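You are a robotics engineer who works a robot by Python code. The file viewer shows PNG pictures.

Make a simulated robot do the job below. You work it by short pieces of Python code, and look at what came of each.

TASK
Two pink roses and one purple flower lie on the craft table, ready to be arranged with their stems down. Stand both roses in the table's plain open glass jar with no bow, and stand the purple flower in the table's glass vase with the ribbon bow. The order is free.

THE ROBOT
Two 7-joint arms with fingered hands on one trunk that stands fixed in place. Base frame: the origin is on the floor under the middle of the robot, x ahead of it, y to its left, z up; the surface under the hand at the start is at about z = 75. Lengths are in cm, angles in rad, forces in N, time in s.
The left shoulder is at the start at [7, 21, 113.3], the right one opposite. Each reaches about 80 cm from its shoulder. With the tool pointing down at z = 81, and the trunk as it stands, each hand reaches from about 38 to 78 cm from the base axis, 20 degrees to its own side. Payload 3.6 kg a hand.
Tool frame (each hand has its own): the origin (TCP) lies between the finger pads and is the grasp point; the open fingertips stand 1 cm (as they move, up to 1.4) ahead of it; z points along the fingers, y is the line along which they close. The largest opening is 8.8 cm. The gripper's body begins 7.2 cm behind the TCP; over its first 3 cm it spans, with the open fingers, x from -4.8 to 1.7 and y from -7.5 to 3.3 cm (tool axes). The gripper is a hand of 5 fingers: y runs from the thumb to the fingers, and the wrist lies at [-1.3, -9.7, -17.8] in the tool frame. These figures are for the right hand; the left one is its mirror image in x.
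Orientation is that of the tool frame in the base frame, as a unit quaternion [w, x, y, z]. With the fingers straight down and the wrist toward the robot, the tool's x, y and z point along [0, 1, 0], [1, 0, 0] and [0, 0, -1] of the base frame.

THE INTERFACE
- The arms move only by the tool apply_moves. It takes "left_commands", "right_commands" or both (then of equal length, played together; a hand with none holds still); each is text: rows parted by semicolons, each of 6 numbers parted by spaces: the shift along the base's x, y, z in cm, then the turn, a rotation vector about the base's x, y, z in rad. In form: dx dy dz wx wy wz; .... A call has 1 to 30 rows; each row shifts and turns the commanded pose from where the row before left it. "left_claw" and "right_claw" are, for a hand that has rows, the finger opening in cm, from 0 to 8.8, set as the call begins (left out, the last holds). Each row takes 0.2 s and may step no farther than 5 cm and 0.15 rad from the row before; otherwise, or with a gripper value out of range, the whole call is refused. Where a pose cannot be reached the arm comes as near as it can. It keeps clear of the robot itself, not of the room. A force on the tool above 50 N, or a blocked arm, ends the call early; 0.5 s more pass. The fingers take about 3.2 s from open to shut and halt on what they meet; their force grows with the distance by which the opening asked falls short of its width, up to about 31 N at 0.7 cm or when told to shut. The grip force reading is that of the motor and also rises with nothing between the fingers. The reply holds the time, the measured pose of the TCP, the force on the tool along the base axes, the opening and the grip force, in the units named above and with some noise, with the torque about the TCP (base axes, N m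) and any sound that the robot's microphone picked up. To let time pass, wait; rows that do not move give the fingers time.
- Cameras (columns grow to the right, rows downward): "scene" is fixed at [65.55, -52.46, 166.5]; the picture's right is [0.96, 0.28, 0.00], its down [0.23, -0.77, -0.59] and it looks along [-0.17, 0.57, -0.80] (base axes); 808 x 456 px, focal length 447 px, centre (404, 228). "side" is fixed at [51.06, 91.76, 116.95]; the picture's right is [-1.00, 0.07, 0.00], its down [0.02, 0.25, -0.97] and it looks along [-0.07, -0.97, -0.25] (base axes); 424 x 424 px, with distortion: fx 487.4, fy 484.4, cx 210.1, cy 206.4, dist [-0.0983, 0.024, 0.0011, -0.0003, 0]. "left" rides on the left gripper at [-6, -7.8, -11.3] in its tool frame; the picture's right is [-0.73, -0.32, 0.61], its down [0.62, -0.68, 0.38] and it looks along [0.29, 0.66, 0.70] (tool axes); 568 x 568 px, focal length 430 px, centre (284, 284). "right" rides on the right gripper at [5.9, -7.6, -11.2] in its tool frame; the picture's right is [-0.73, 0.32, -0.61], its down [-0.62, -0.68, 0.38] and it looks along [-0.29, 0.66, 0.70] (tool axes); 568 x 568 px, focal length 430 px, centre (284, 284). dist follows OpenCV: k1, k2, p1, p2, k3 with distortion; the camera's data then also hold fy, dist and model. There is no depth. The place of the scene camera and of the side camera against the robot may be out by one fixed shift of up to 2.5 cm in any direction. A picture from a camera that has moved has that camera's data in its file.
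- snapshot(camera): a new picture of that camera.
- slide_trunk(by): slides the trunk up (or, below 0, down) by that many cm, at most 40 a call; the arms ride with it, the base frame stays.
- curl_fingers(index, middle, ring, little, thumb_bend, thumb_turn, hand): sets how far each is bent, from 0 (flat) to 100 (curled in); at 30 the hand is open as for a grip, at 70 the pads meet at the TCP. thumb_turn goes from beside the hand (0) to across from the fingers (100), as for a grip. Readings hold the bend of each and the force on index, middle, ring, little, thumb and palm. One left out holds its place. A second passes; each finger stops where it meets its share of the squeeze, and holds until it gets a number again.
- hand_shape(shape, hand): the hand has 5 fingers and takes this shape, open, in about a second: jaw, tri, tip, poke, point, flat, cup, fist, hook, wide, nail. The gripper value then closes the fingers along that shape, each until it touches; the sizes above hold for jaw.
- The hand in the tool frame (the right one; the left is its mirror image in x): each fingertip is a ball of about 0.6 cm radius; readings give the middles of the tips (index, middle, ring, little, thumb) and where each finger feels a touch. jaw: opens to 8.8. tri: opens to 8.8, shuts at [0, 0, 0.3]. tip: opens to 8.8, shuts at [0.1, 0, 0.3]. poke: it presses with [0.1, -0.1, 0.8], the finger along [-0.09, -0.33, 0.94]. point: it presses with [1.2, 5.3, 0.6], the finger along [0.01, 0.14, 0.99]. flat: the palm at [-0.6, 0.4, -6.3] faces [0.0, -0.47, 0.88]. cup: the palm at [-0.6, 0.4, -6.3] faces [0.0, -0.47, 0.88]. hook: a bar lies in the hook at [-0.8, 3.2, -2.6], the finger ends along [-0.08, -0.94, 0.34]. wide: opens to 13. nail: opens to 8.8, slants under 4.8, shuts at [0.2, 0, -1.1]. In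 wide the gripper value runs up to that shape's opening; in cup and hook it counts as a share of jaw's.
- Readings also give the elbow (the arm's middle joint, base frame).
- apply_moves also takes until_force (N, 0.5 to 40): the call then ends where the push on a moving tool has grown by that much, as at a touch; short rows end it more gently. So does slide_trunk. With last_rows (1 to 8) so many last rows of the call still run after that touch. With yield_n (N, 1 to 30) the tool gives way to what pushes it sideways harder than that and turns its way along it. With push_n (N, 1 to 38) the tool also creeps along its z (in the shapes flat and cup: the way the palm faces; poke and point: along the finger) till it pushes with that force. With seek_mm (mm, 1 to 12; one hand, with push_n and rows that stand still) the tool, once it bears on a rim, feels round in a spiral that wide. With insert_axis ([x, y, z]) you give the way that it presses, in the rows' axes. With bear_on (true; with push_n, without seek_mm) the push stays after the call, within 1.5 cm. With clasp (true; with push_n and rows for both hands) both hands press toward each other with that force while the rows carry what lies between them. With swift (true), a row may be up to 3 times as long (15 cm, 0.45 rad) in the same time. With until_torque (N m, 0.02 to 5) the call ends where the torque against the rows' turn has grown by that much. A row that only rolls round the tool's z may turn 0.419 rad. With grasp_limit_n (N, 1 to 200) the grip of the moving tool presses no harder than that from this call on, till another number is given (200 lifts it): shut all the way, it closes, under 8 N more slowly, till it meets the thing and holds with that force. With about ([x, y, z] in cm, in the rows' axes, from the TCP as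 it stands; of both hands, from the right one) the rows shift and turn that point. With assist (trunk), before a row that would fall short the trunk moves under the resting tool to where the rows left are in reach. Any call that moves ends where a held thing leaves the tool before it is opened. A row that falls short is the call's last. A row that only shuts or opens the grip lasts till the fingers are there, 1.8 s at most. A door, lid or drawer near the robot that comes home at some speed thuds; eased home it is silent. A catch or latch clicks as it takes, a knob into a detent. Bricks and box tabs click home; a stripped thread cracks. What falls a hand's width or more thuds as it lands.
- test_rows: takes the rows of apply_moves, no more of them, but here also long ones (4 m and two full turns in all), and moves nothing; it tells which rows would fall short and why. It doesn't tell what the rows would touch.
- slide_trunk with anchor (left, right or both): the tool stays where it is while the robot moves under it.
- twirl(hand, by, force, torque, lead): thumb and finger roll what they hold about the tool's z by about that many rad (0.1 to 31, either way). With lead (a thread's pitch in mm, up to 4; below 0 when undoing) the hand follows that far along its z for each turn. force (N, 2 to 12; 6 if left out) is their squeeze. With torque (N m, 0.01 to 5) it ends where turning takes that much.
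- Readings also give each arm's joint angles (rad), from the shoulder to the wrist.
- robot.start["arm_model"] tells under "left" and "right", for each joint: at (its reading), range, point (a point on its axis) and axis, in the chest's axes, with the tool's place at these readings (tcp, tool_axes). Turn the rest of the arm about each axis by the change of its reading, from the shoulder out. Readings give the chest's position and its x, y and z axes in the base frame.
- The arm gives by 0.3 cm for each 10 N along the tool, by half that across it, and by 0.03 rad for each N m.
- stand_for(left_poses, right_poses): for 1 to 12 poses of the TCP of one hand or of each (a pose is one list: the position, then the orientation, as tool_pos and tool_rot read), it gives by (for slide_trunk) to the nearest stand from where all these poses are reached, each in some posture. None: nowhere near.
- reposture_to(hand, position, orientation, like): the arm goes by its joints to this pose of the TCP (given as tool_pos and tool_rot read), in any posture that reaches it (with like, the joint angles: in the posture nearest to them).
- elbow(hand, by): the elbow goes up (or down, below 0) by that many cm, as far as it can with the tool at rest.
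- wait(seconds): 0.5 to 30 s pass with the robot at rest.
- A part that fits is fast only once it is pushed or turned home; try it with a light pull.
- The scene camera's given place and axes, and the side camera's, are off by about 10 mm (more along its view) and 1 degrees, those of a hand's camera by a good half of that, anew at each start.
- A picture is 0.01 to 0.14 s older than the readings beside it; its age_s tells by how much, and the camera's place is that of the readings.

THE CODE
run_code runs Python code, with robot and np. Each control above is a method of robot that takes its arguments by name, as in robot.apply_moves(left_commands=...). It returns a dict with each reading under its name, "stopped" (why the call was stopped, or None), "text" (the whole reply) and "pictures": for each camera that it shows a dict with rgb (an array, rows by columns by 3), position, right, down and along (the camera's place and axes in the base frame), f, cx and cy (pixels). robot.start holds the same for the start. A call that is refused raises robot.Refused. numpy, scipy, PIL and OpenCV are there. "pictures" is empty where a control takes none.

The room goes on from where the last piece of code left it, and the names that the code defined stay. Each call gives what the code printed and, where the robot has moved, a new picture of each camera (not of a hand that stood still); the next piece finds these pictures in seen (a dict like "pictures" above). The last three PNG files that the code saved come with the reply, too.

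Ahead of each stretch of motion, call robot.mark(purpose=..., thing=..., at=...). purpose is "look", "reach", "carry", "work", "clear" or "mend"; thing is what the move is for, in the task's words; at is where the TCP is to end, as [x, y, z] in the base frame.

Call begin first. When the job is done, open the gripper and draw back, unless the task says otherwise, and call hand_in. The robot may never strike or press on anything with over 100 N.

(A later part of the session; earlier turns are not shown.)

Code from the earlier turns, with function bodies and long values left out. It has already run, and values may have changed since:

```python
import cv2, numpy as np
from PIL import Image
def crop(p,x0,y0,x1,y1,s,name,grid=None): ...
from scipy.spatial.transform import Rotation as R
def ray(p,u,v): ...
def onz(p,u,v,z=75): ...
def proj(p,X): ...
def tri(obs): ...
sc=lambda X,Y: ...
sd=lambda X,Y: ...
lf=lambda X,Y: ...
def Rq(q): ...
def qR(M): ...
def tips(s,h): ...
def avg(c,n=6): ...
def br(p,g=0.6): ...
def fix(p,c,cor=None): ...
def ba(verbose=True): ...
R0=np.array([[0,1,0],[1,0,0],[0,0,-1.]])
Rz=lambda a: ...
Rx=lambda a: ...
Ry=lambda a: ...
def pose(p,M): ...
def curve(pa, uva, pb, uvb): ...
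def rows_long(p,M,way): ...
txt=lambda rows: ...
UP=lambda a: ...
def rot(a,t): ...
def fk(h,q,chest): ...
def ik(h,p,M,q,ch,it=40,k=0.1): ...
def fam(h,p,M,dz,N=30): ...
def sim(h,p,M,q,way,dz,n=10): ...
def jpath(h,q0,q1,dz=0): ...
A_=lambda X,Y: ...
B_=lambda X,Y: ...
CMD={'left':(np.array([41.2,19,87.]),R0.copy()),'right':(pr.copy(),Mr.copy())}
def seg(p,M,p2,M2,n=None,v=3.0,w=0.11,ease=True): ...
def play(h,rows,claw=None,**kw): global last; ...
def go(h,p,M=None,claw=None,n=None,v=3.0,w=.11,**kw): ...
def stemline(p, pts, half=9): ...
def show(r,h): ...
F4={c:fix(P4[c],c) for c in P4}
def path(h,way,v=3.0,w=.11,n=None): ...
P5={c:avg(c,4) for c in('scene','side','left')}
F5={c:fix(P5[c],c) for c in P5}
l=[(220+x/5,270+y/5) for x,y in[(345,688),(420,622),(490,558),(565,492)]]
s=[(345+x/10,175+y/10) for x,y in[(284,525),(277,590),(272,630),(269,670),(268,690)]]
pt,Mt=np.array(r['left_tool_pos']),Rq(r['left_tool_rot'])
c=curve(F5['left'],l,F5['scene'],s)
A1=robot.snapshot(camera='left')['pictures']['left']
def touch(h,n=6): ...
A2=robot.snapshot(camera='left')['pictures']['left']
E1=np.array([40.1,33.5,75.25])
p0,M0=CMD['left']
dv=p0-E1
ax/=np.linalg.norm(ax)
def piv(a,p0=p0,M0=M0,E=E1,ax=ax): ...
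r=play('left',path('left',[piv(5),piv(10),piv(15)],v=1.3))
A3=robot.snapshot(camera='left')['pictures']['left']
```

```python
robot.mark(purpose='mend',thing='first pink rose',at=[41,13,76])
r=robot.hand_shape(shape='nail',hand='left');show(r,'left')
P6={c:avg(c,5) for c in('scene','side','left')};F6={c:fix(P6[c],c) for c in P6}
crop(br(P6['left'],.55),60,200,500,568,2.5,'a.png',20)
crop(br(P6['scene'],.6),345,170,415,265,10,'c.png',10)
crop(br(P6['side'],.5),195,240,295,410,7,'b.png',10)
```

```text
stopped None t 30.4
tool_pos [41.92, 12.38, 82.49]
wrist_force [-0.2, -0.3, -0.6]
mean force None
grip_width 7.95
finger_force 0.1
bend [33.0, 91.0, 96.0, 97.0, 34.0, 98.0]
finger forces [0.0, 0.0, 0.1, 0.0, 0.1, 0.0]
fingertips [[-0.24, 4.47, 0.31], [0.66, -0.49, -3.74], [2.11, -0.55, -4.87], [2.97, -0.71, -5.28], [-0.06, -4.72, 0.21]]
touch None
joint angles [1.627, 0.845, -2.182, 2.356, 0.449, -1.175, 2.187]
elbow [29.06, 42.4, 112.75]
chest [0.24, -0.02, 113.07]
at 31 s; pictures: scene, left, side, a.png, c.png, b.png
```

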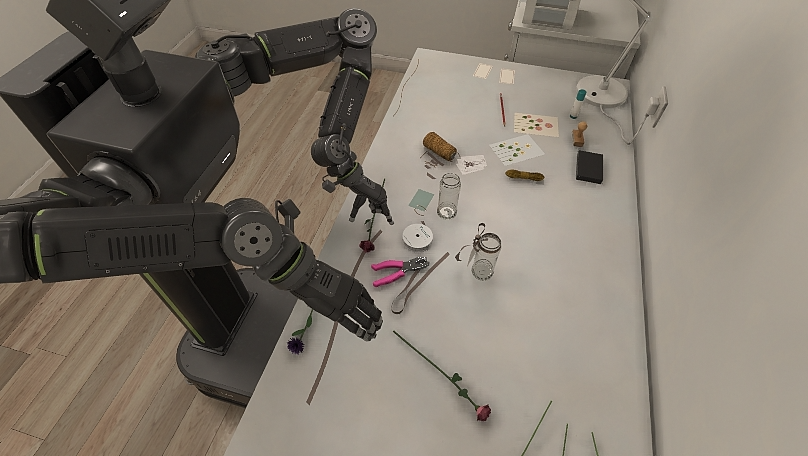

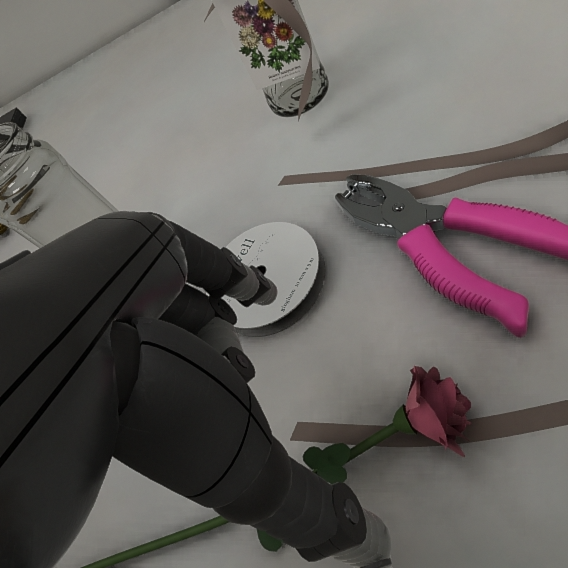

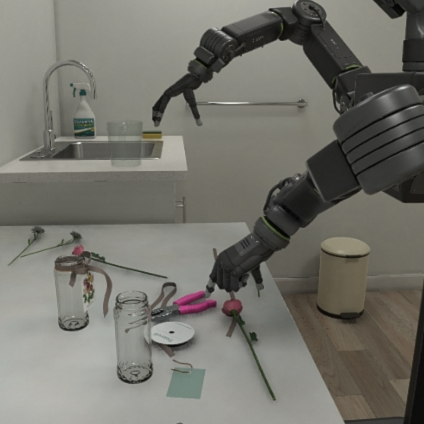

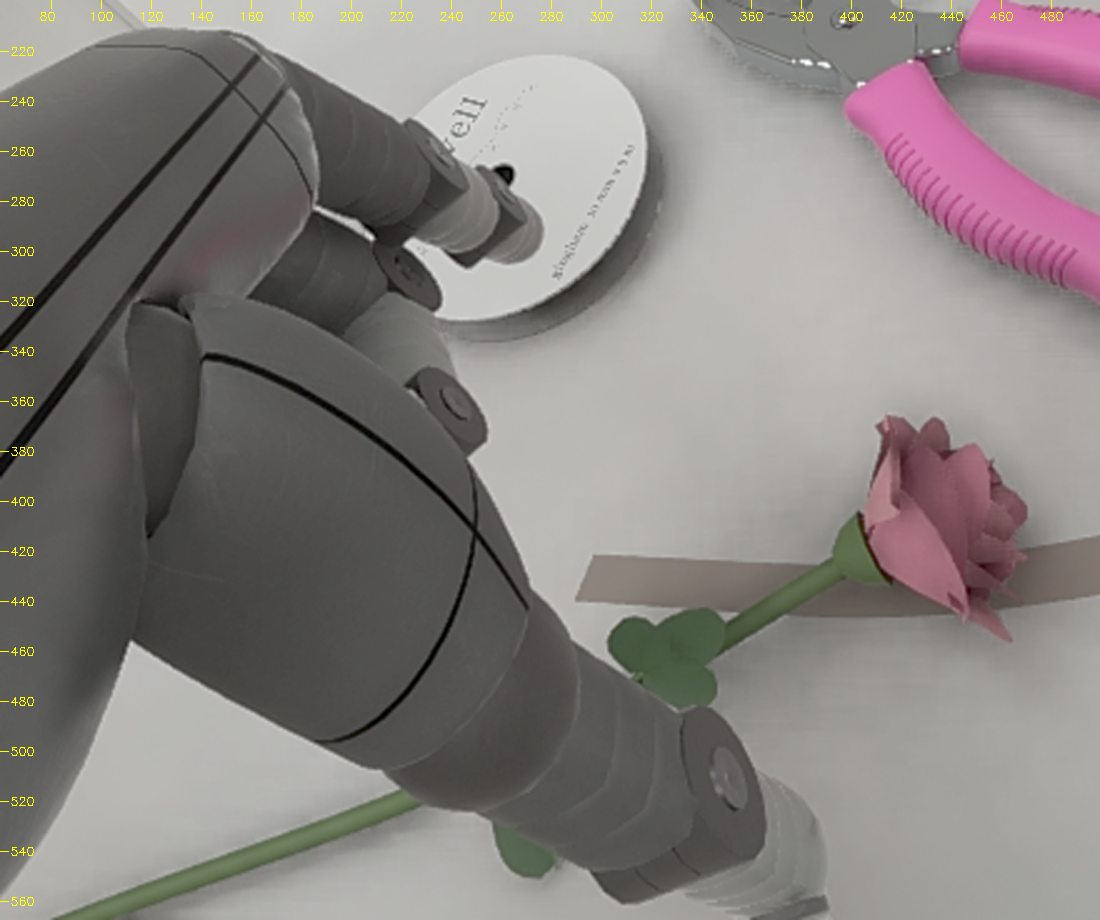

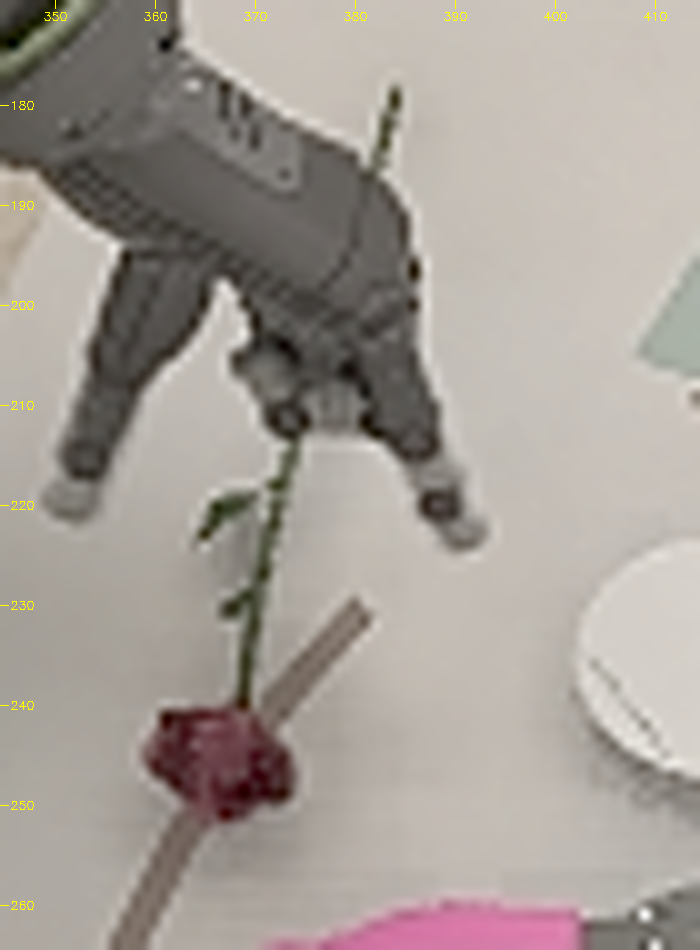

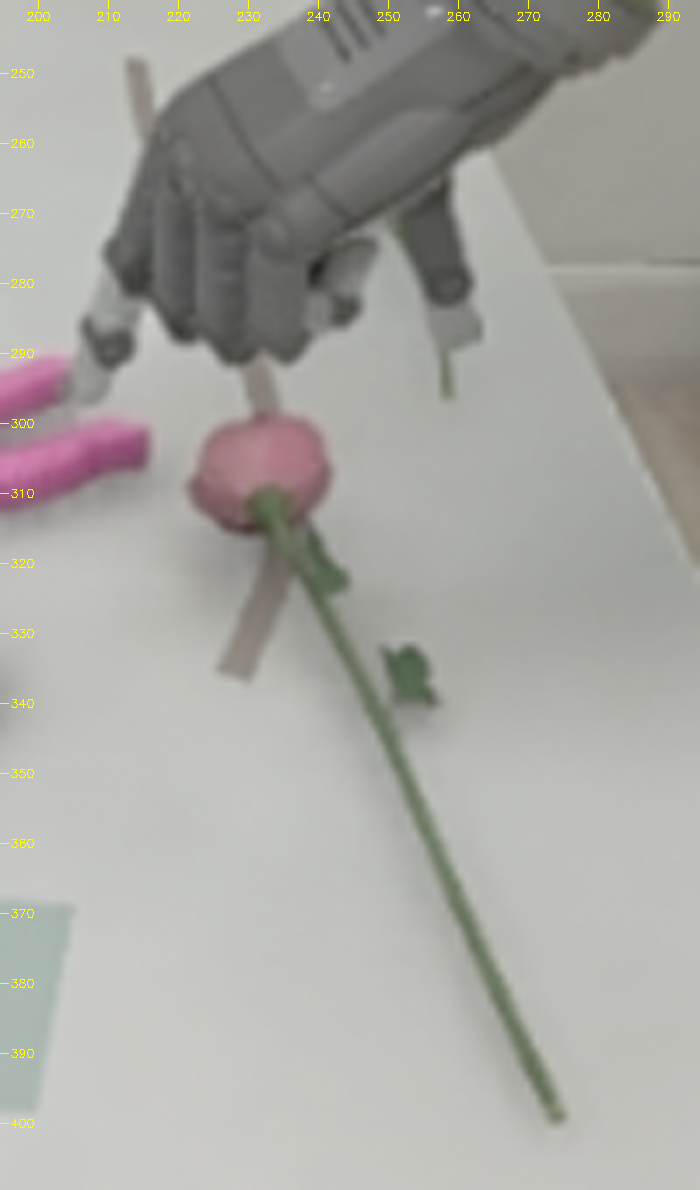

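```python
l=stemline(A3,[(95,566),(140,551),(190,533),(235,515),(270,499),(300,483),(358,449),(375,439),(393,428)])
s=[(345+x/10,170+y/10) for x,y in[(397,90),(375,165),(294,440),(275,515),(262,580),(250,650),(243,705)]]
d=[(195+x/7,240+y/7) for x,y in[(558,1116),(510,1015),(460,905),(415,795),(380,715),(345,645),(310,580),(280,530),(270,508)]]
print(l);print(curve(fix(A3,'left'),l,F6['scene'],s));print(curve(fix(A3,'left'),l,F6['side'],d))
crop(br(A3,.55),200,360,480,568,4,'a.png',20)
```

```text
[[ 94.84 565.53]
 [139.88 550.65]
 [189.91 532.77]
 [235.   515.  ]
 [270.11 499.22]
 [300.43 483.76]
 [358.57 449.97]
 [375.26 439.43]
 [393.39 428.64]]
[[39.1  26.64 75.69  0.04]
 [39.28 24.06 75.52  0.03]
 [39.51 21.2  75.48  0.02]
 [39.76 18.69 75.52  0.  ]
 [40.02 16.78 75.59  0.01]
 [40.3  15.13 75.73  0.  ]
 [40.93 12.05 76.13  0.  ]
 [41.13 11.18 76.27  0.  ]
 [41.3  10.31 76.77  0.22]]
[[39.13 26.84 75.51  0.01]
 [39.29 24.11 75.48  0.01]
 [39.5  21.17 75.55  0.  ]
 [39.73 18.63 75.64  0.01]
 [39.99 16.71 75.76  0.  ]
 [40.25 15.07 75.92  0.01]
 [40.88 12.   76.35  0.  ]
 [41.08 11.15 76.47  0.  ]
 [41.26 10.25 76.62  0.  ]]
at 31 s; pictures: a.png
```

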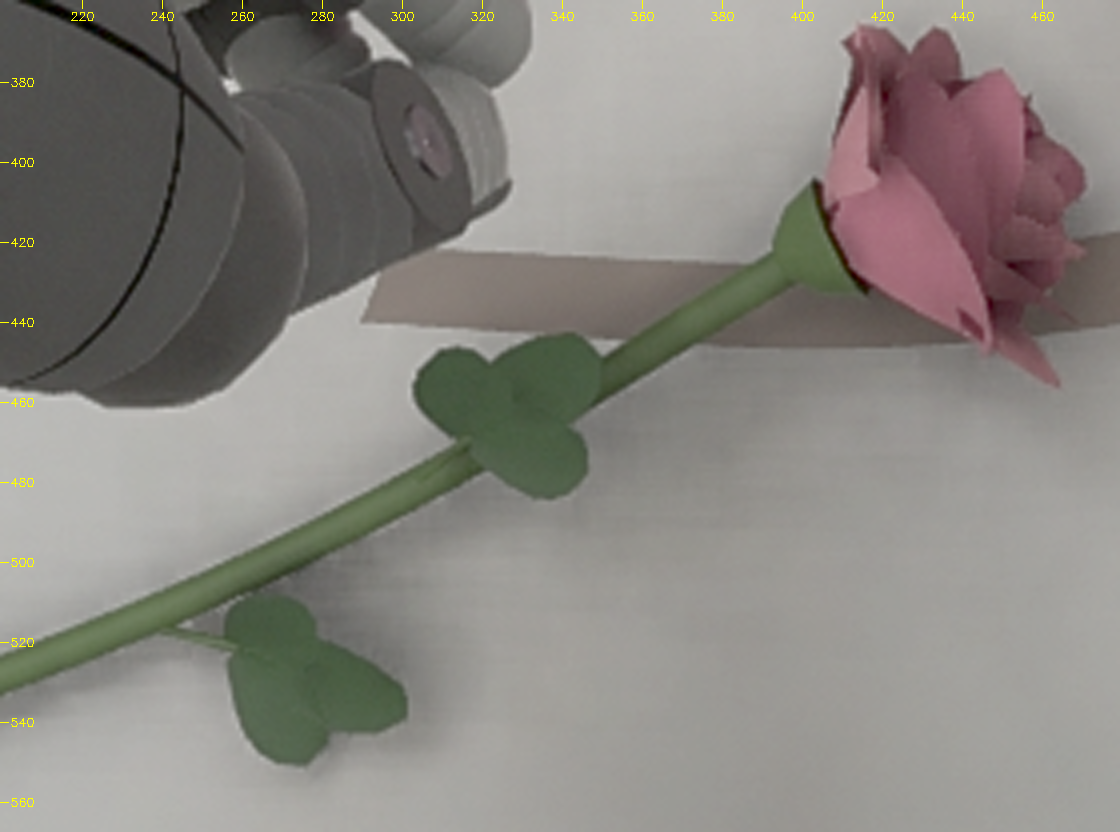

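```python
G1=Rz(13)@Rx(-8)@R0
g=np.array([41.07,11.3,76.38])
r=play('left',path('left',[(g-G1@[-.2,0,2.5],G1),(g-G1@[-.2,0,0.0],G1)],n=13),claw=1.5);show(r,'left')
P7={c:avg(c,5) for c in('scene','side','left')};F7={c:fix(P7[c],c) for c in P7}
crop(br(P7['left'],.5),210,260,390,440,5,'a.png',20)
crop(br(P7['scene'],.6),345,205,405,265,12,'c.png',10)
crop(br(P7['side'],.45),205,280,270,345,13,'b.png',10)
```

```text
cmd [41.03 11.49 76.35] err [-0.02  0.03  0.01] [0.08 0.02 0.02] None
["left joints allow a turn about the tool's z of: [6.283, -0.873]"]
stopped None t 36.4
tool_pos [41.01, 11.52, 76.36]
wrist_force [-0.1, -0.1, -0.7]
mean force None
grip_width 1.56
finger_force 0.1
bend [72.0, 93.0, 95.0, 96.0, 50.0, 100.0]
finger forces [0.0, 0.1, 0.0, 0.1, 0.1, 0.0]
fingertips [[-0.23, 1.41, -1.17], [0.7, -0.27, -4.06], [2.07, -0.56, -4.63], [3.14, -0.72, -5.21], [-0.1, -1.43, -1.06]]
touch None
joint angles [1.452, 0.663, -2.218, 2.227, 0.335, -1.314, 2.262]
elbow [32.4, 37.97, 108.53]
chest [0.3, -0.07, 113.48]
at 36 s; pictures: scene, left, side, a.png, c.png, b.png
```

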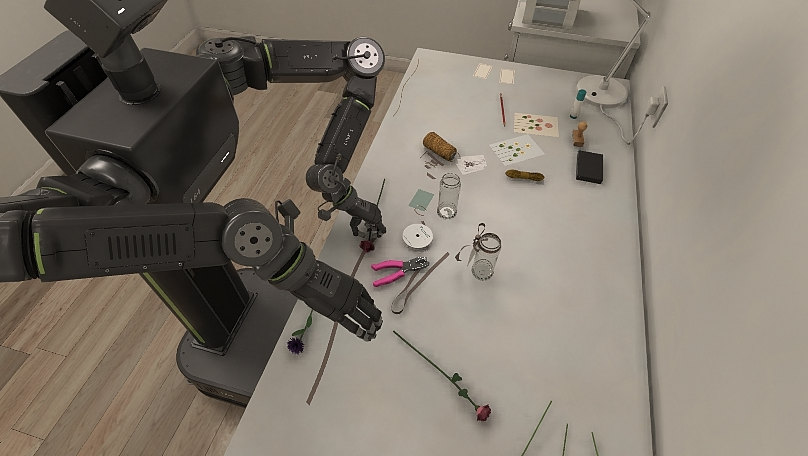

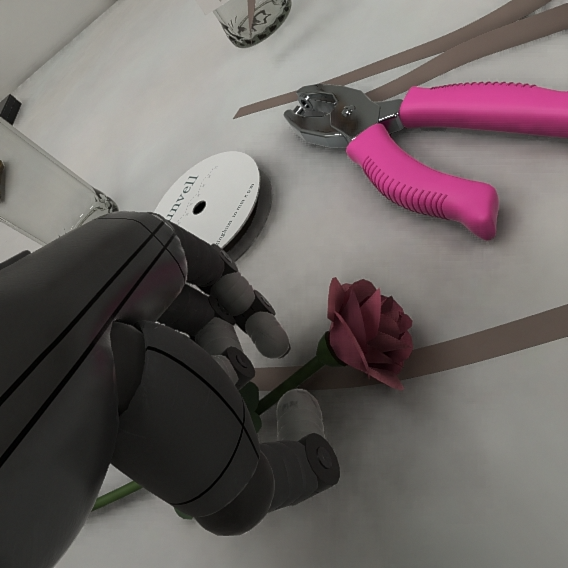

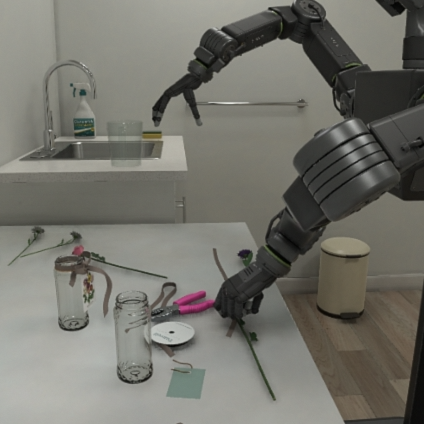

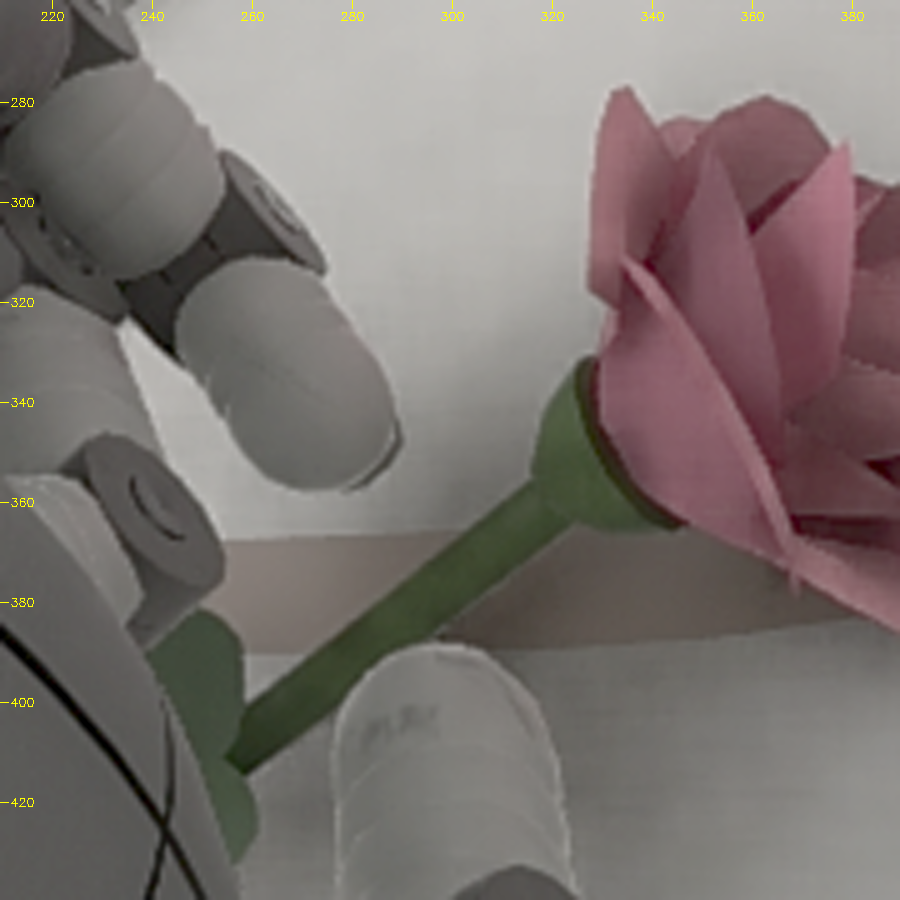

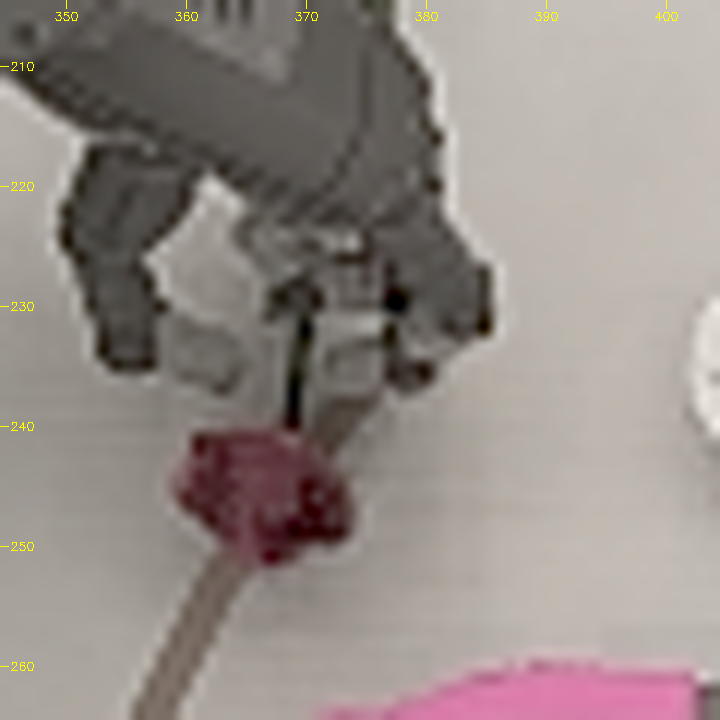

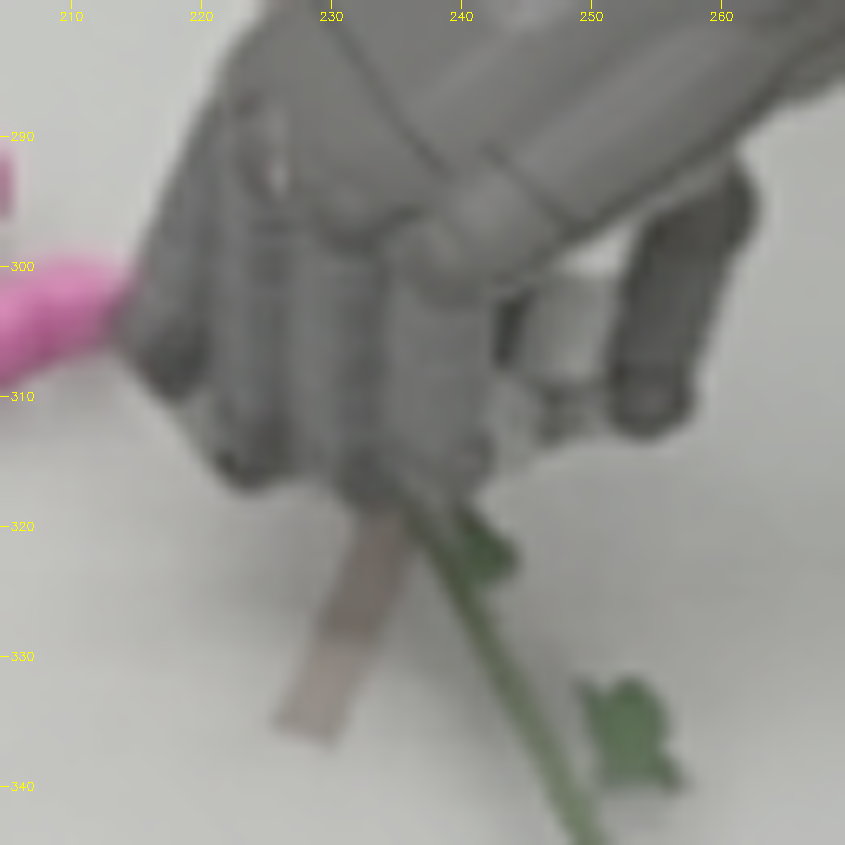

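```python
l=[(210+x/5,260+y/5) for x,y in[(270,722),(370,641),(450,577),(540,508)]]
s=[(345+x/12,205+y/12) for x,y in[(305,315),(298,370),(292,430),(290,455)]]
s6=[(345+x/10,170+y/10) for x,y in[(262,580),(250,650),(243,705),(241,725)]]
d=[(195+x/7,240+y/7) for x,y in[(345,645),(310,580),(280,530),(270,508)]]
pt,Mt=np.array(r['left_tool_pos']),Rq(r['left_tool_rot'])
for f,q in((F7['scene'],s),(F6['scene'],s6),(F6['side'],d)):
    c=curve(F7['left'],l,f,q);print(np.c_[c,(c[:,:3]-pt)@Mt])
print((proj(F7['left'],tips(r,'left'))-[210,260])*5,(proj(F7['scene'],tips(r,'left'))-[345,205])*12)
```

```text
[[40.75 12.89 76.28  0.    1.39  0.06 -0.11]
 [40.99 11.93 76.44  0.    0.39  0.07 -0.13]
 [41.17 11.2  76.54  0.   -0.37  0.09 -0.13]
 [41.37 10.42 76.62  0.   -1.18  0.1  -0.1 ]]
[[40.77 12.92 76.23  0.    1.42  0.09 -0.07]
 [40.99 11.94 76.42  0.    0.4   0.08 -0.12]
 [41.17 11.2  76.54  0.   -0.37  0.08 -0.13]
 [41.35 10.41 76.64  0.   -1.19  0.09 -0.12]]
[[40.73 12.86 76.32  0.    1.36  0.03 -0.15]
 [40.97 11.91 76.48  0.    0.37  0.04 -0.17]
 [41.14 11.17 76.59  0.   -0.4   0.05 -0.18]
 [41.3  10.37 76.74  0.   -1.23  0.03 -0.21]]
[[ 279.74  396.67]
 [ -78.01  573.36]
 [-310.86  733.52]
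 [-521.    847.66]
 [ 415.79  769.3 ]] [[355.67 363.79]
 [273.7  231.85]
 [264.84 166.7 ]
 [260.8  111.65]
 [222.4  358.87]]
at 36 s; pictures: none, as the robot has not moved
```

```python
r=go('left',CMD['left'][0]+G1@[0,.07,.73],n=2)
print(np.array(r['left_tool_pos'])-pt)
r=play('left',[np.zeros(6)]*6,claw=0,grasp_limit_n=5);show(r,'left')
A1=avg('left',3)
crop(br(A1,.5),210,260,390,440,5,'a.png',20)
```

```text
cmd [41.12 11.41 75.63] err [-0.04  0.04  0.08] [-0.01  0.1   0.01] None
["left joints allow a turn about the tool's z of: [6.283, -0.873]"]
[ 0.07 -0.07 -0.65]
cmd [41.12 11.41 75.63] err [-0.05  0.05  0.08] [0.08 0.02 0.02] None
["left joints allow a turn about the tool's z of: [6.283, -0.873]"]
stopped None t 39.8
tool_pos [41.07, 11.46, 75.71]
wrist_force [0.9, 1.4, 2.2]
mean force [0.26, 0.06, 1.69]
grip_width 0.04
finger_force 3.0
bend [76.0, 97.0, 100.0, 100.0, 50.0, 100.0]
finger forces [3.8, 0.1, 0.1, 0.0, 3.8, 0.0]
fingertips [[-0.37, 0.28, -1.13], [0.69, -0.12, -4.52], [2.05, -0.62, -5.11], [3.12, -0.52, -5.65], [-0.23, -0.96, -1.19]]
touch [[-0.34, -0.11, -0.77], None, None, None, [-0.14, -0.4, -0.9]]
joint angles [1.435, 0.656, -2.218, 2.204, 0.323, -1.306, 2.264]
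elbow [32.61, 37.91, 108.22]
chest [0.28, -0.06, 113.48]
at 40 s; pictures: scene, left, side, a.png
```

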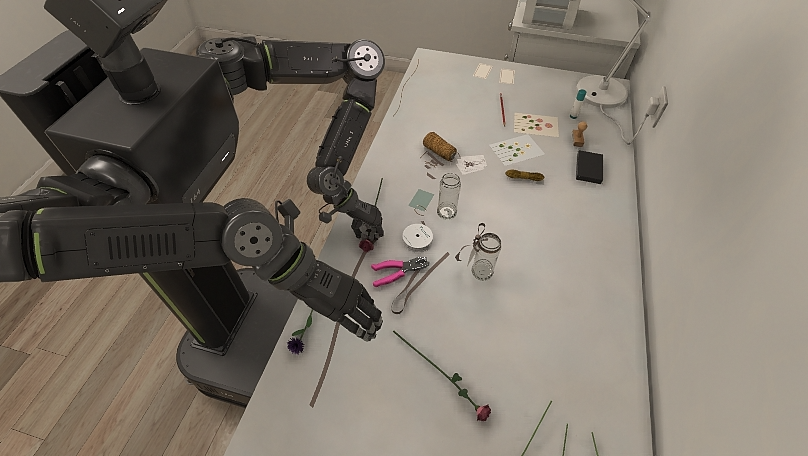

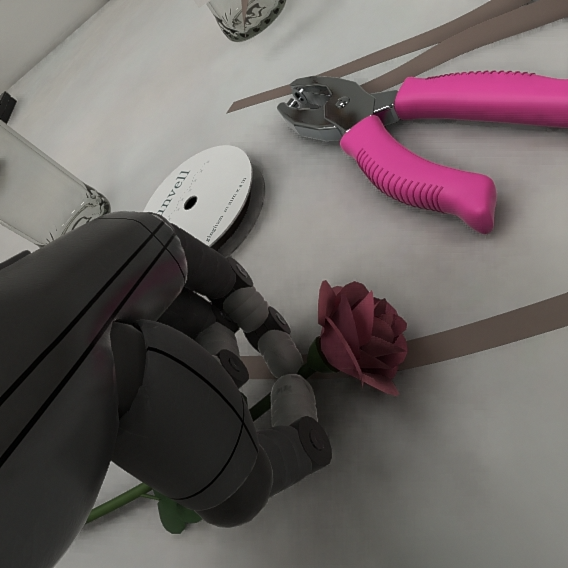

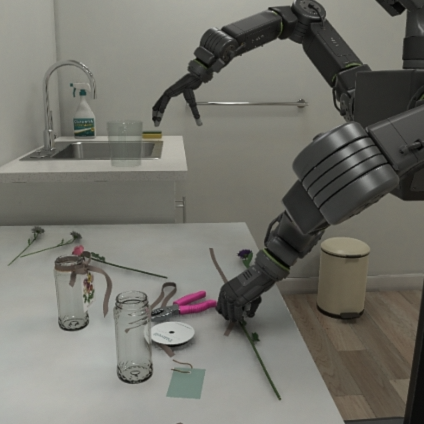

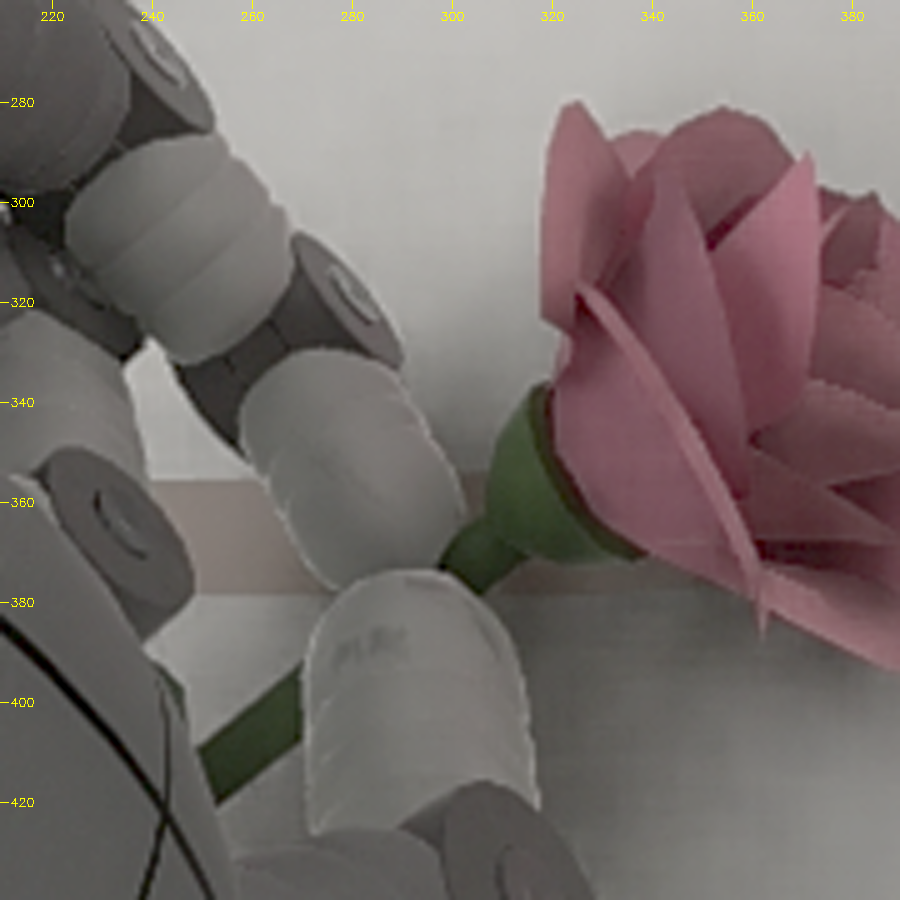

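```python
E1=onz(fix(seen['side'],'side'),279.5,399.5,75.25);print(E1)
def mkpiv(h,E):
    p0,M0=CMD[h];ax=np.cross(p0-E,[0,0,1]);ax/=np.linalg.norm(ax)
    def piv(a):
        Q=R.from_rotvec(ax*np.radians(a)).as_matrix();return E+Q@(p0-E),Q@M0
    return piv
piv=mkpiv('left',E1)
robot.mark(purpose='carry',thing='first pink rose',at=[58.2,26.1,98])
r=play('left',path('left',[piv(3),piv(6)],v=.8));show(r,'left')
A2=avg('left',3)
crop(br(A2,.5),210,260,390,440,5,'a.png',20)
```

```text
[37.72 33.81 75.25]
cmd [41.09 11.57 78.  ] err [-0.1  -0.12  0.  ] [ 0.23 -0.07 -0.01] None
["left joints allow a turn about the tool's z of: [6.283, -0.873]"]
stopped None t 41.2
tool_pos [40.99, 11.45, 78.0]
wrist_force [-0.2, 0.1, 0.4]
mean force None
grip_width 0.02
finger_force 2.6
bend [76.0, 97.0, 99.0, 100.0, 50.0, 100.0]
finger forces [2.6, 0.0, 0.0, 0.1, 2.8, 0.1]
fingertips [[-0.23, 0.24, -1.02], [0.71, -0.29, -4.53], [2.12, -0.53, -5.08], [3.02, -0.6, -5.52], [-0.22, -0.88, -1.12]]
touch [[-0.01, -0.13, -0.61], None, None, None, [-0.05, -0.49, -0.62]]
joint angles [1.48, 0.749, -2.213, 2.279, 0.286, -1.236, 2.29]
elbow [30.7, 40.27, 109.56]
chest [0.34, 0.01, 113.44]
at 41 s; pictures: scene, left, side, a.png
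```

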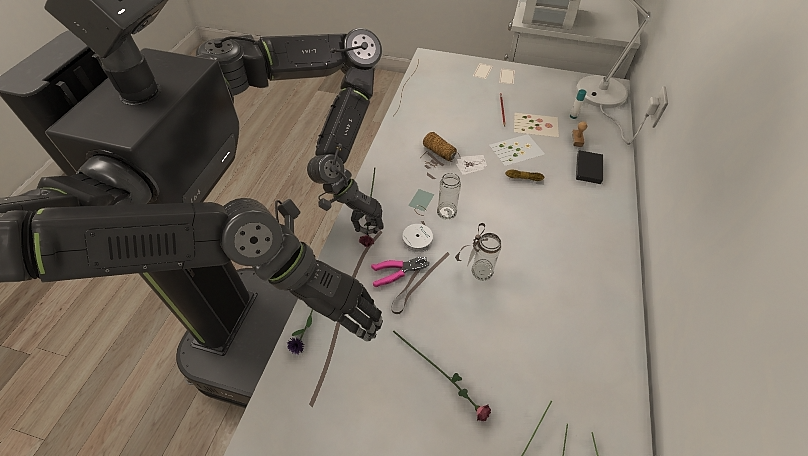

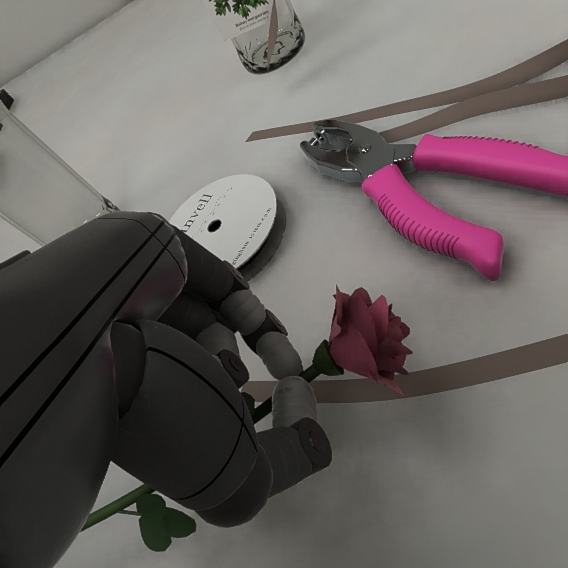

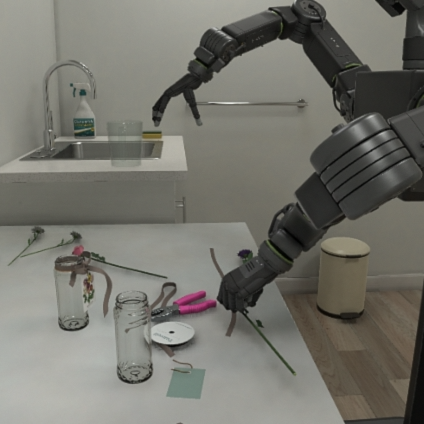

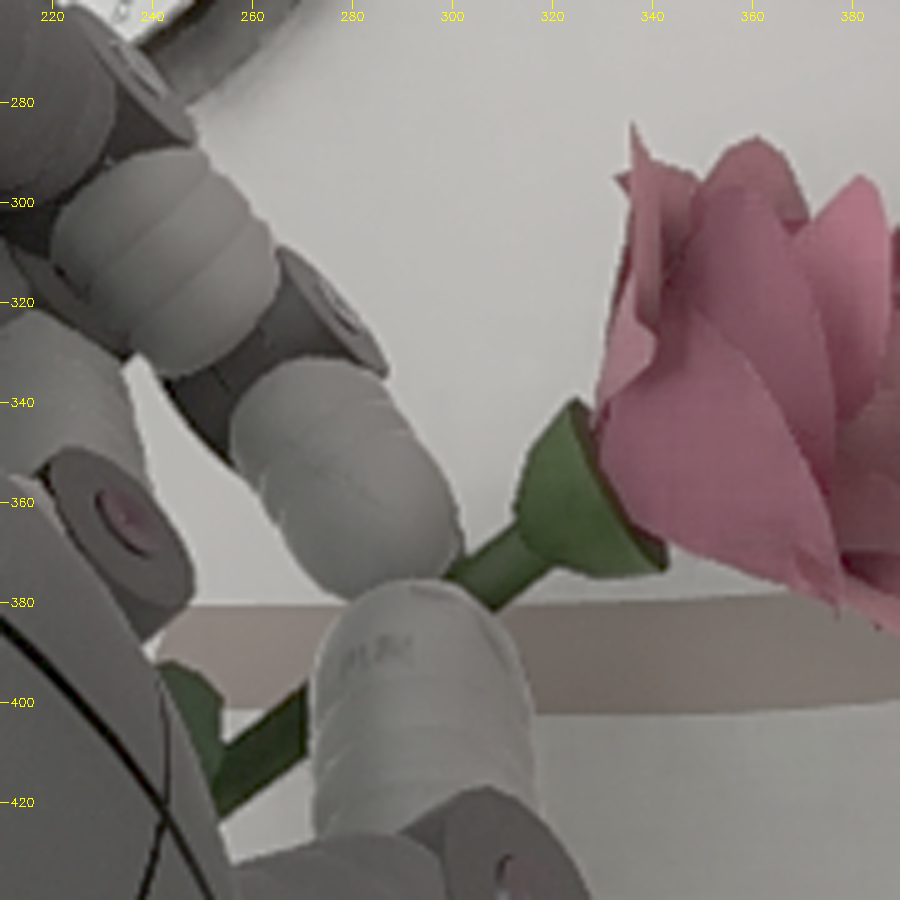

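```python
P8={c:avg(c,4) for c in('scene','side')};F8={c:fix(P8[c],c) for c in P8}
crop(br(P8['scene'],.6),345,160,405,260,10,'c.png',10)
crop(br(P8['side'],.5),205,270,305,385,8,'b.png',10)
pt,Mt=np.array(r['left_tool_pos']),Rq(r['left_tool_rot'])
X,e=tri([(F8['scene'],375,168),(F8['side'],295,374)]);print(X,e,(X-pt)@Mt)
X,e=tri([(F8['scene'],366.5,239),(fix(A2,'left'),368,338)]);print(X,e,(X-pt)@Mt)
X,e=tri([(F7['scene'],366.5,245.5),(F7['left'],368,331)]);print('before',X,e)
l=[(85,525),(145,490)]+[(210+x/5,260+y/5) for x,y in[(230,775),(295,725),(475,590),(535,545)]]
c=curve(fix(A2,'left'),l,F8['side'],[(295,374),(240,310),(228,296)]);print(np.c_[c,(c[:,:3]-pt)@Mt])
```

```text
[35.69 33.43 79.03] [0.05 0.05] [21.72 -0.24 -6.38]
[41.32  8.58 79.59] [0.13 0.13] [-3.17 -0.33 -0.86]
before [41.34  8.31 77.36] [0.02 0.02]
[[38.52 19.99 78.42  0.02  8.53 -0.5  -2.52]
 [39.12 17.5  78.37  0.01  6.04 -0.47 -1.86]
 [40.42 12.91 78.56  0.    1.37 -0.23 -0.92]
 [40.59 12.38 78.62  0.    0.82 -0.18 -0.83]
 [41.05 10.94 78.73  0.   -0.67 -0.06 -0.59]
 [41.2  10.46 78.78  0.   -1.17 -0.02 -0.51]]
at 41 s; pictures: c.png, b.png
```

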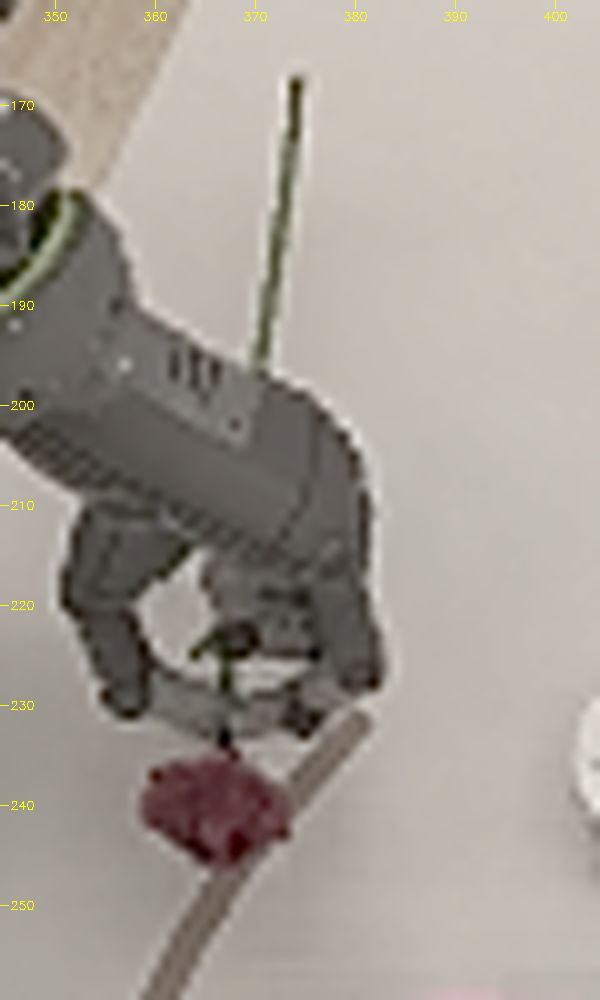

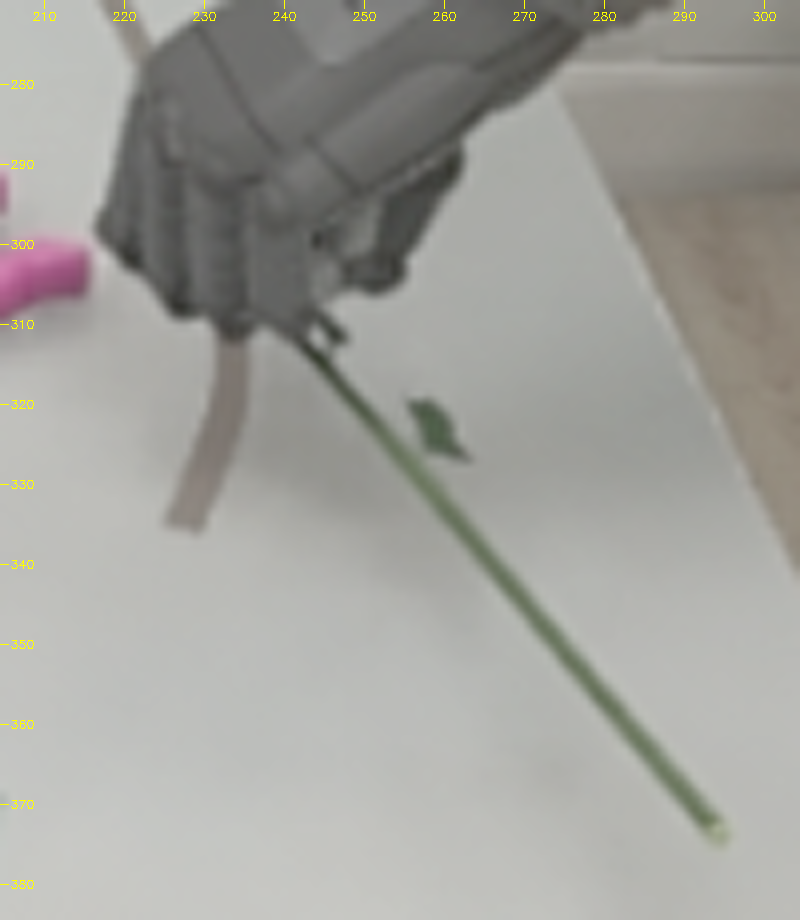

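```python
JAR=np.array([58.22,26.08,88.0]);VASE=np.array([70.54,9.85,87.75])
def upright(yaw,e,g=np.array([-.2,-.3,-.67])):
    M=UP(yaw);v=M@(e-g);v/=np.linalg.norm(v);a=np.cross(v,[0,0,-1]);s=np.linalg.norm(a)
    return R.from_rotvec(a/s*np.arcsin(s)).as_matrix()@M
def slerp(A,B,t): return R.from_rotvec(t*R.from_matrix(B@A.T).as_rotvec()).as_matrix()@A
def trace(h,rows,e):
    p,M=CMD[h];o=[]
    for x in rows: p=p+x[:3];M=R.from_rotvec(x[3:]).as_matrix()@M;o.append(np.r_[p,p+M@e])
    return np.array(o)
e1=np.array([21.72,-.24,-6.38]);PL={}
for yaw in(-10,5,20,35,50,65):
    Mf=upright(yaw,e1);pf=JAR+[0,0,3]-Mf@e1;p0,M0=CMD['left']
    way=[(p0+[.5,.5,5],slerp(M0,Mf,.1)),(np.array([48,18,102]),slerp(M0,Mf,.55)),(pf,Mf)]
    rows=path('left',way,v=2.4,w=.09);PL[yaw]=rows
    print(yaw,len(rows),robot.test_rows(left_commands=txt(rows+[np.r_[0,0,-15,0,0,0]]))['text'].split('\n')[0])
    sim('left',p0,M0,r['left_joint angles'],way+[(pf-[0,0,15],Mf)],0,8)
print(trace('left',PL[20],e1))
```

```text
-10 21 every row is in reach
   [41.59 12.07 83.  ] q [ 1.45  0.98 -2.03  2.36  0.35 -1.06  2.13] err 0.00 mg 0.15 dq 0.03 el [ 26.  45. 110.] wr [31. 18. 99.]
   [ 48.  18. 102.] q [ 1.72  1.4  -1.87  2.1   2.11 -0.33  0.71] err 0.00 mg 0.14 dq 0.39 el [ 15.  51. 114.] wr [ 39.  35. 110.]
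   [ 58.39  25.34 113.63] q [ 0.85  0.95 -0.6   1.34  2.75 -0.92  0.29] err 0.14 mg 0.00 dq 0.33 el [ 23.  45. 103.] wr [ 52.  44. 108.]
   [58.39 25.34 98.63] q [ 0.58  0.66 -0.29  1.09  2.48 -1.17  0.1 ] err 0.00 mg 0.17 dq 0.08 el [23. 39. 94.] wr [52. 44. 93.]
5 21 every row is in reach
   [41.59 12.07 83.  ] q [ 1.44  0.97 -2.03  2.37  0.31 -1.1   2.17] err 0.00 mg 0.14 dq 0.03 el [ 26.  45. 110.] wr [31. 18. 99.]
   [ 48.  18. 102.] q [ 1.73  1.44 -1.9   2.22  1.31 -0.24  1.5 ] err 0.00 mg 0.12 dq 0.28 el [ 14.  51. 114.] wr [ 36.  33. 109.]
   [ 58.58  25.41 113.63] q [ 0.66  1.03 -0.47  1.61  2.69 -0.53  0.32] err 0.00 mg 0.04 dq 0.57 el [ 19.  47. 102.] wr [ 47.  41. 108.]
   [58.58 25.41 98.63] q [ 0.36  0.66 -0.15  1.39  2.41 -0.81  0.14] err 0.00 mg 0.24 dq 0.07 el [18. 40. 92.] wr [47. 41. 93.]
20 21 every row is in reach
   [41.59 12.07 83.  ] q [ 1.42  0.96 -2.03  2.38  0.28 -1.14  2.2 ] err 0.00 mg 0.13 dq 0.03 el [ 26.  45. 109.] wr [30. 18. 99.]
   [ 48.  18. 102.] q [ 1.54  1.46 -1.73  2.33  0.53 -0.36  2.25] err 0.00 mg 0.09 dq 0.11 el [ 13.  51. 113.] wr [ 34.  31. 109.]
   [ 58.74  25.53 113.63] q [ 0.66  1.19 -0.63  1.83  0.37  0.1   2.67] err 0.00 mg 0.16 dq 0.33 el [ 17.  49. 105.] wr [ 44.  38. 108.]
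   [58.74 25.53 98.63] q [ 0.38  0.99 -0.59  1.62  0.43  0.37  2.33] err 0.00 mg 0.40 dq 0.07 el [16. 46. 97.] wr [44. 38. 93.]
35 21 every row is in reach
   [41.59 12.07 83.  ] q [ 1.41  0.95 -2.03  2.39  0.25 -1.18  2.23] err 0.00 mg 0.13 dq 0.03 el [ 26.  44. 109.] wr [30. 17. 99.]
   [ 48.  18. 102.] q [ 1.45  1.45 -1.67  2.42  0.19 -0.59  2.56] err 0.00 mg 0.06 dq 0.09 el [ 14.  51. 112.] wr [ 32.  29. 108.]
   [ 58.87  25.68 113.63] q [ 0.42  1.02 -0.31  2.01  0.06 -0.3   2.76] err 2.65 mg 0.00 dq 0.44 el [16. 47. 99.] wr [ 41.  34. 108.]
   [58.87 25.68 98.63] q [ 0.12  0.69 -0.18  1.79  0.06  0.03  2.39] err 0.00 mg 0.31 dq 0.07 el [13. 40. 90.] wr [41. 34. 93.]
50 22 left hand would fall short: row 7, 8, 9, 10, 11 (row 7: joint 4 at its end (1 is at the shoulder); short by 1.1 cm and 0.035 rad; another posture of the arm reaches the last pose; with assist the robot looks for a place from which the rows are in reach)
   [41.59 12.07 83.  ] q [ 1.4   0.94 -2.03  2.39  0.22 -1.22  2.25] err 0.00 mg 0.12 dq 0.03 el [ 27.  44. 109.] wr [29. 17. 99.]
   [ 48.  18. 102.] q [ 1.39  1.39 -1.65  2.5   0.03 -0.86  2.68] err 0.00 mg 0.01 dq 0.08 el [ 15.  51. 112.] wr [ 30.  26. 107.]
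   [ 58.95  25.86 113.63] q [ 0.43  0.92 -0.34  2.12 -0.22 -0.67  2.86] err 2.43 mg 0.00 dq 0.32 el [18. 45. 97.] wr [ 40.  29. 108.]
   [58.95 25.86 98.63] q [ 0.06  0.42 -0.05  1.9  -0.36 -0.2   2.5 ] err 0.00 mg 0.21 dq 0.08 el [12. 33. 86.] wr [40. 29. 93.]
65 22 left hand would fall short: row 6, 7, 8, 9, 10, 11, 12, 13, 14, 15 (row 6: joint 4 at its end (1 is at the shoulder); short by 0.8 cm and 0.035 rad; another posture of the arm reaches the last pose; with assist the robot looks for a place from which the rows are in reach)
   [41.59 12.07 83.  ] q [ 1.39  0.92 -2.03  2.4   0.2  -1.27  2.28] err 0.00 mg 0.11 dq 0.03 el [ 27.  44. 109.] wr [29. 17. 98.]
   [ 48.  18. 102.] q [ 1.34  1.3  -1.64  2.51 -0.07 -1.15  2.73] err 1.89 mg 0.00 dq 0.07 el [ 18.  50. 111.] wr [ 30.  24. 106.]
   [ 58.98  26.06 113.63] q [ 0.57  0.88 -0.56  2.16 -0.43 -1.07  2.94] err 1.07 mg 0.00 dq 0.23 el [20. 44. 97.] wr [ 40.  24. 108.]
   [58.98 26.06 98.63] q [ 0.07  0.25 -0.07  1.94 -0.86 -0.43  2.74] err 0.00 mg 0.11 dq 0.11 el [12. 28. 84.] wr [40. 24. 93.]
[[ 41.15  11.63  78.82  35.8   33.62  79.19]
 [ 41.3   11.78  80.58  35.88  33.75  79.72]
 [ 41.57  12.05  82.87  36.08  33.87  80.34]
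 [ 41.95  12.42  85.13  36.42  33.96  80.89]
 [ 42.44  12.91  87.41  36.92  34.05  81.47]
 [ 43.04  13.49  89.69  37.56  34.09  82.07]
 [ 43.72  14.15  91.94  38.33  34.09  82.66]
 [ 44.48  14.88  94.15  39.22  34.01  83.25]
 [ 45.31  15.64  96.29  40.21  33.84  83.83]
 [ 46.18  16.43  98.33  41.3   33.57  84.37]
 [ 47.09  17.23 100.25  42.47  33.19  84.88]
 [ 48.02  18.02 102.04  43.69  32.67  85.33]
 [ 49.02  18.81 103.71  45.03  32.05  85.78]
 [ 50.12  19.65 105.33  46.52  31.36  86.29]
 [ 51.33  20.53 106.89  48.15  30.6   86.86]
 [ 52.63  21.45 108.37  49.91  29.79  87.5 ]
 [ 54.02  22.39 109.78  51.78  28.93  88.22]
 [ 55.47  23.37 111.11  53.77  28.03  89.02]
 [ 57.    24.38 112.36  55.84  27.11  89.92]
 [ 58.18  25.16 113.24  57.45  26.41  90.64]
 [ 58.74  25.53 113.63  58.22  26.08  91.  ]]
at 41 s; pictures: scene, side
```

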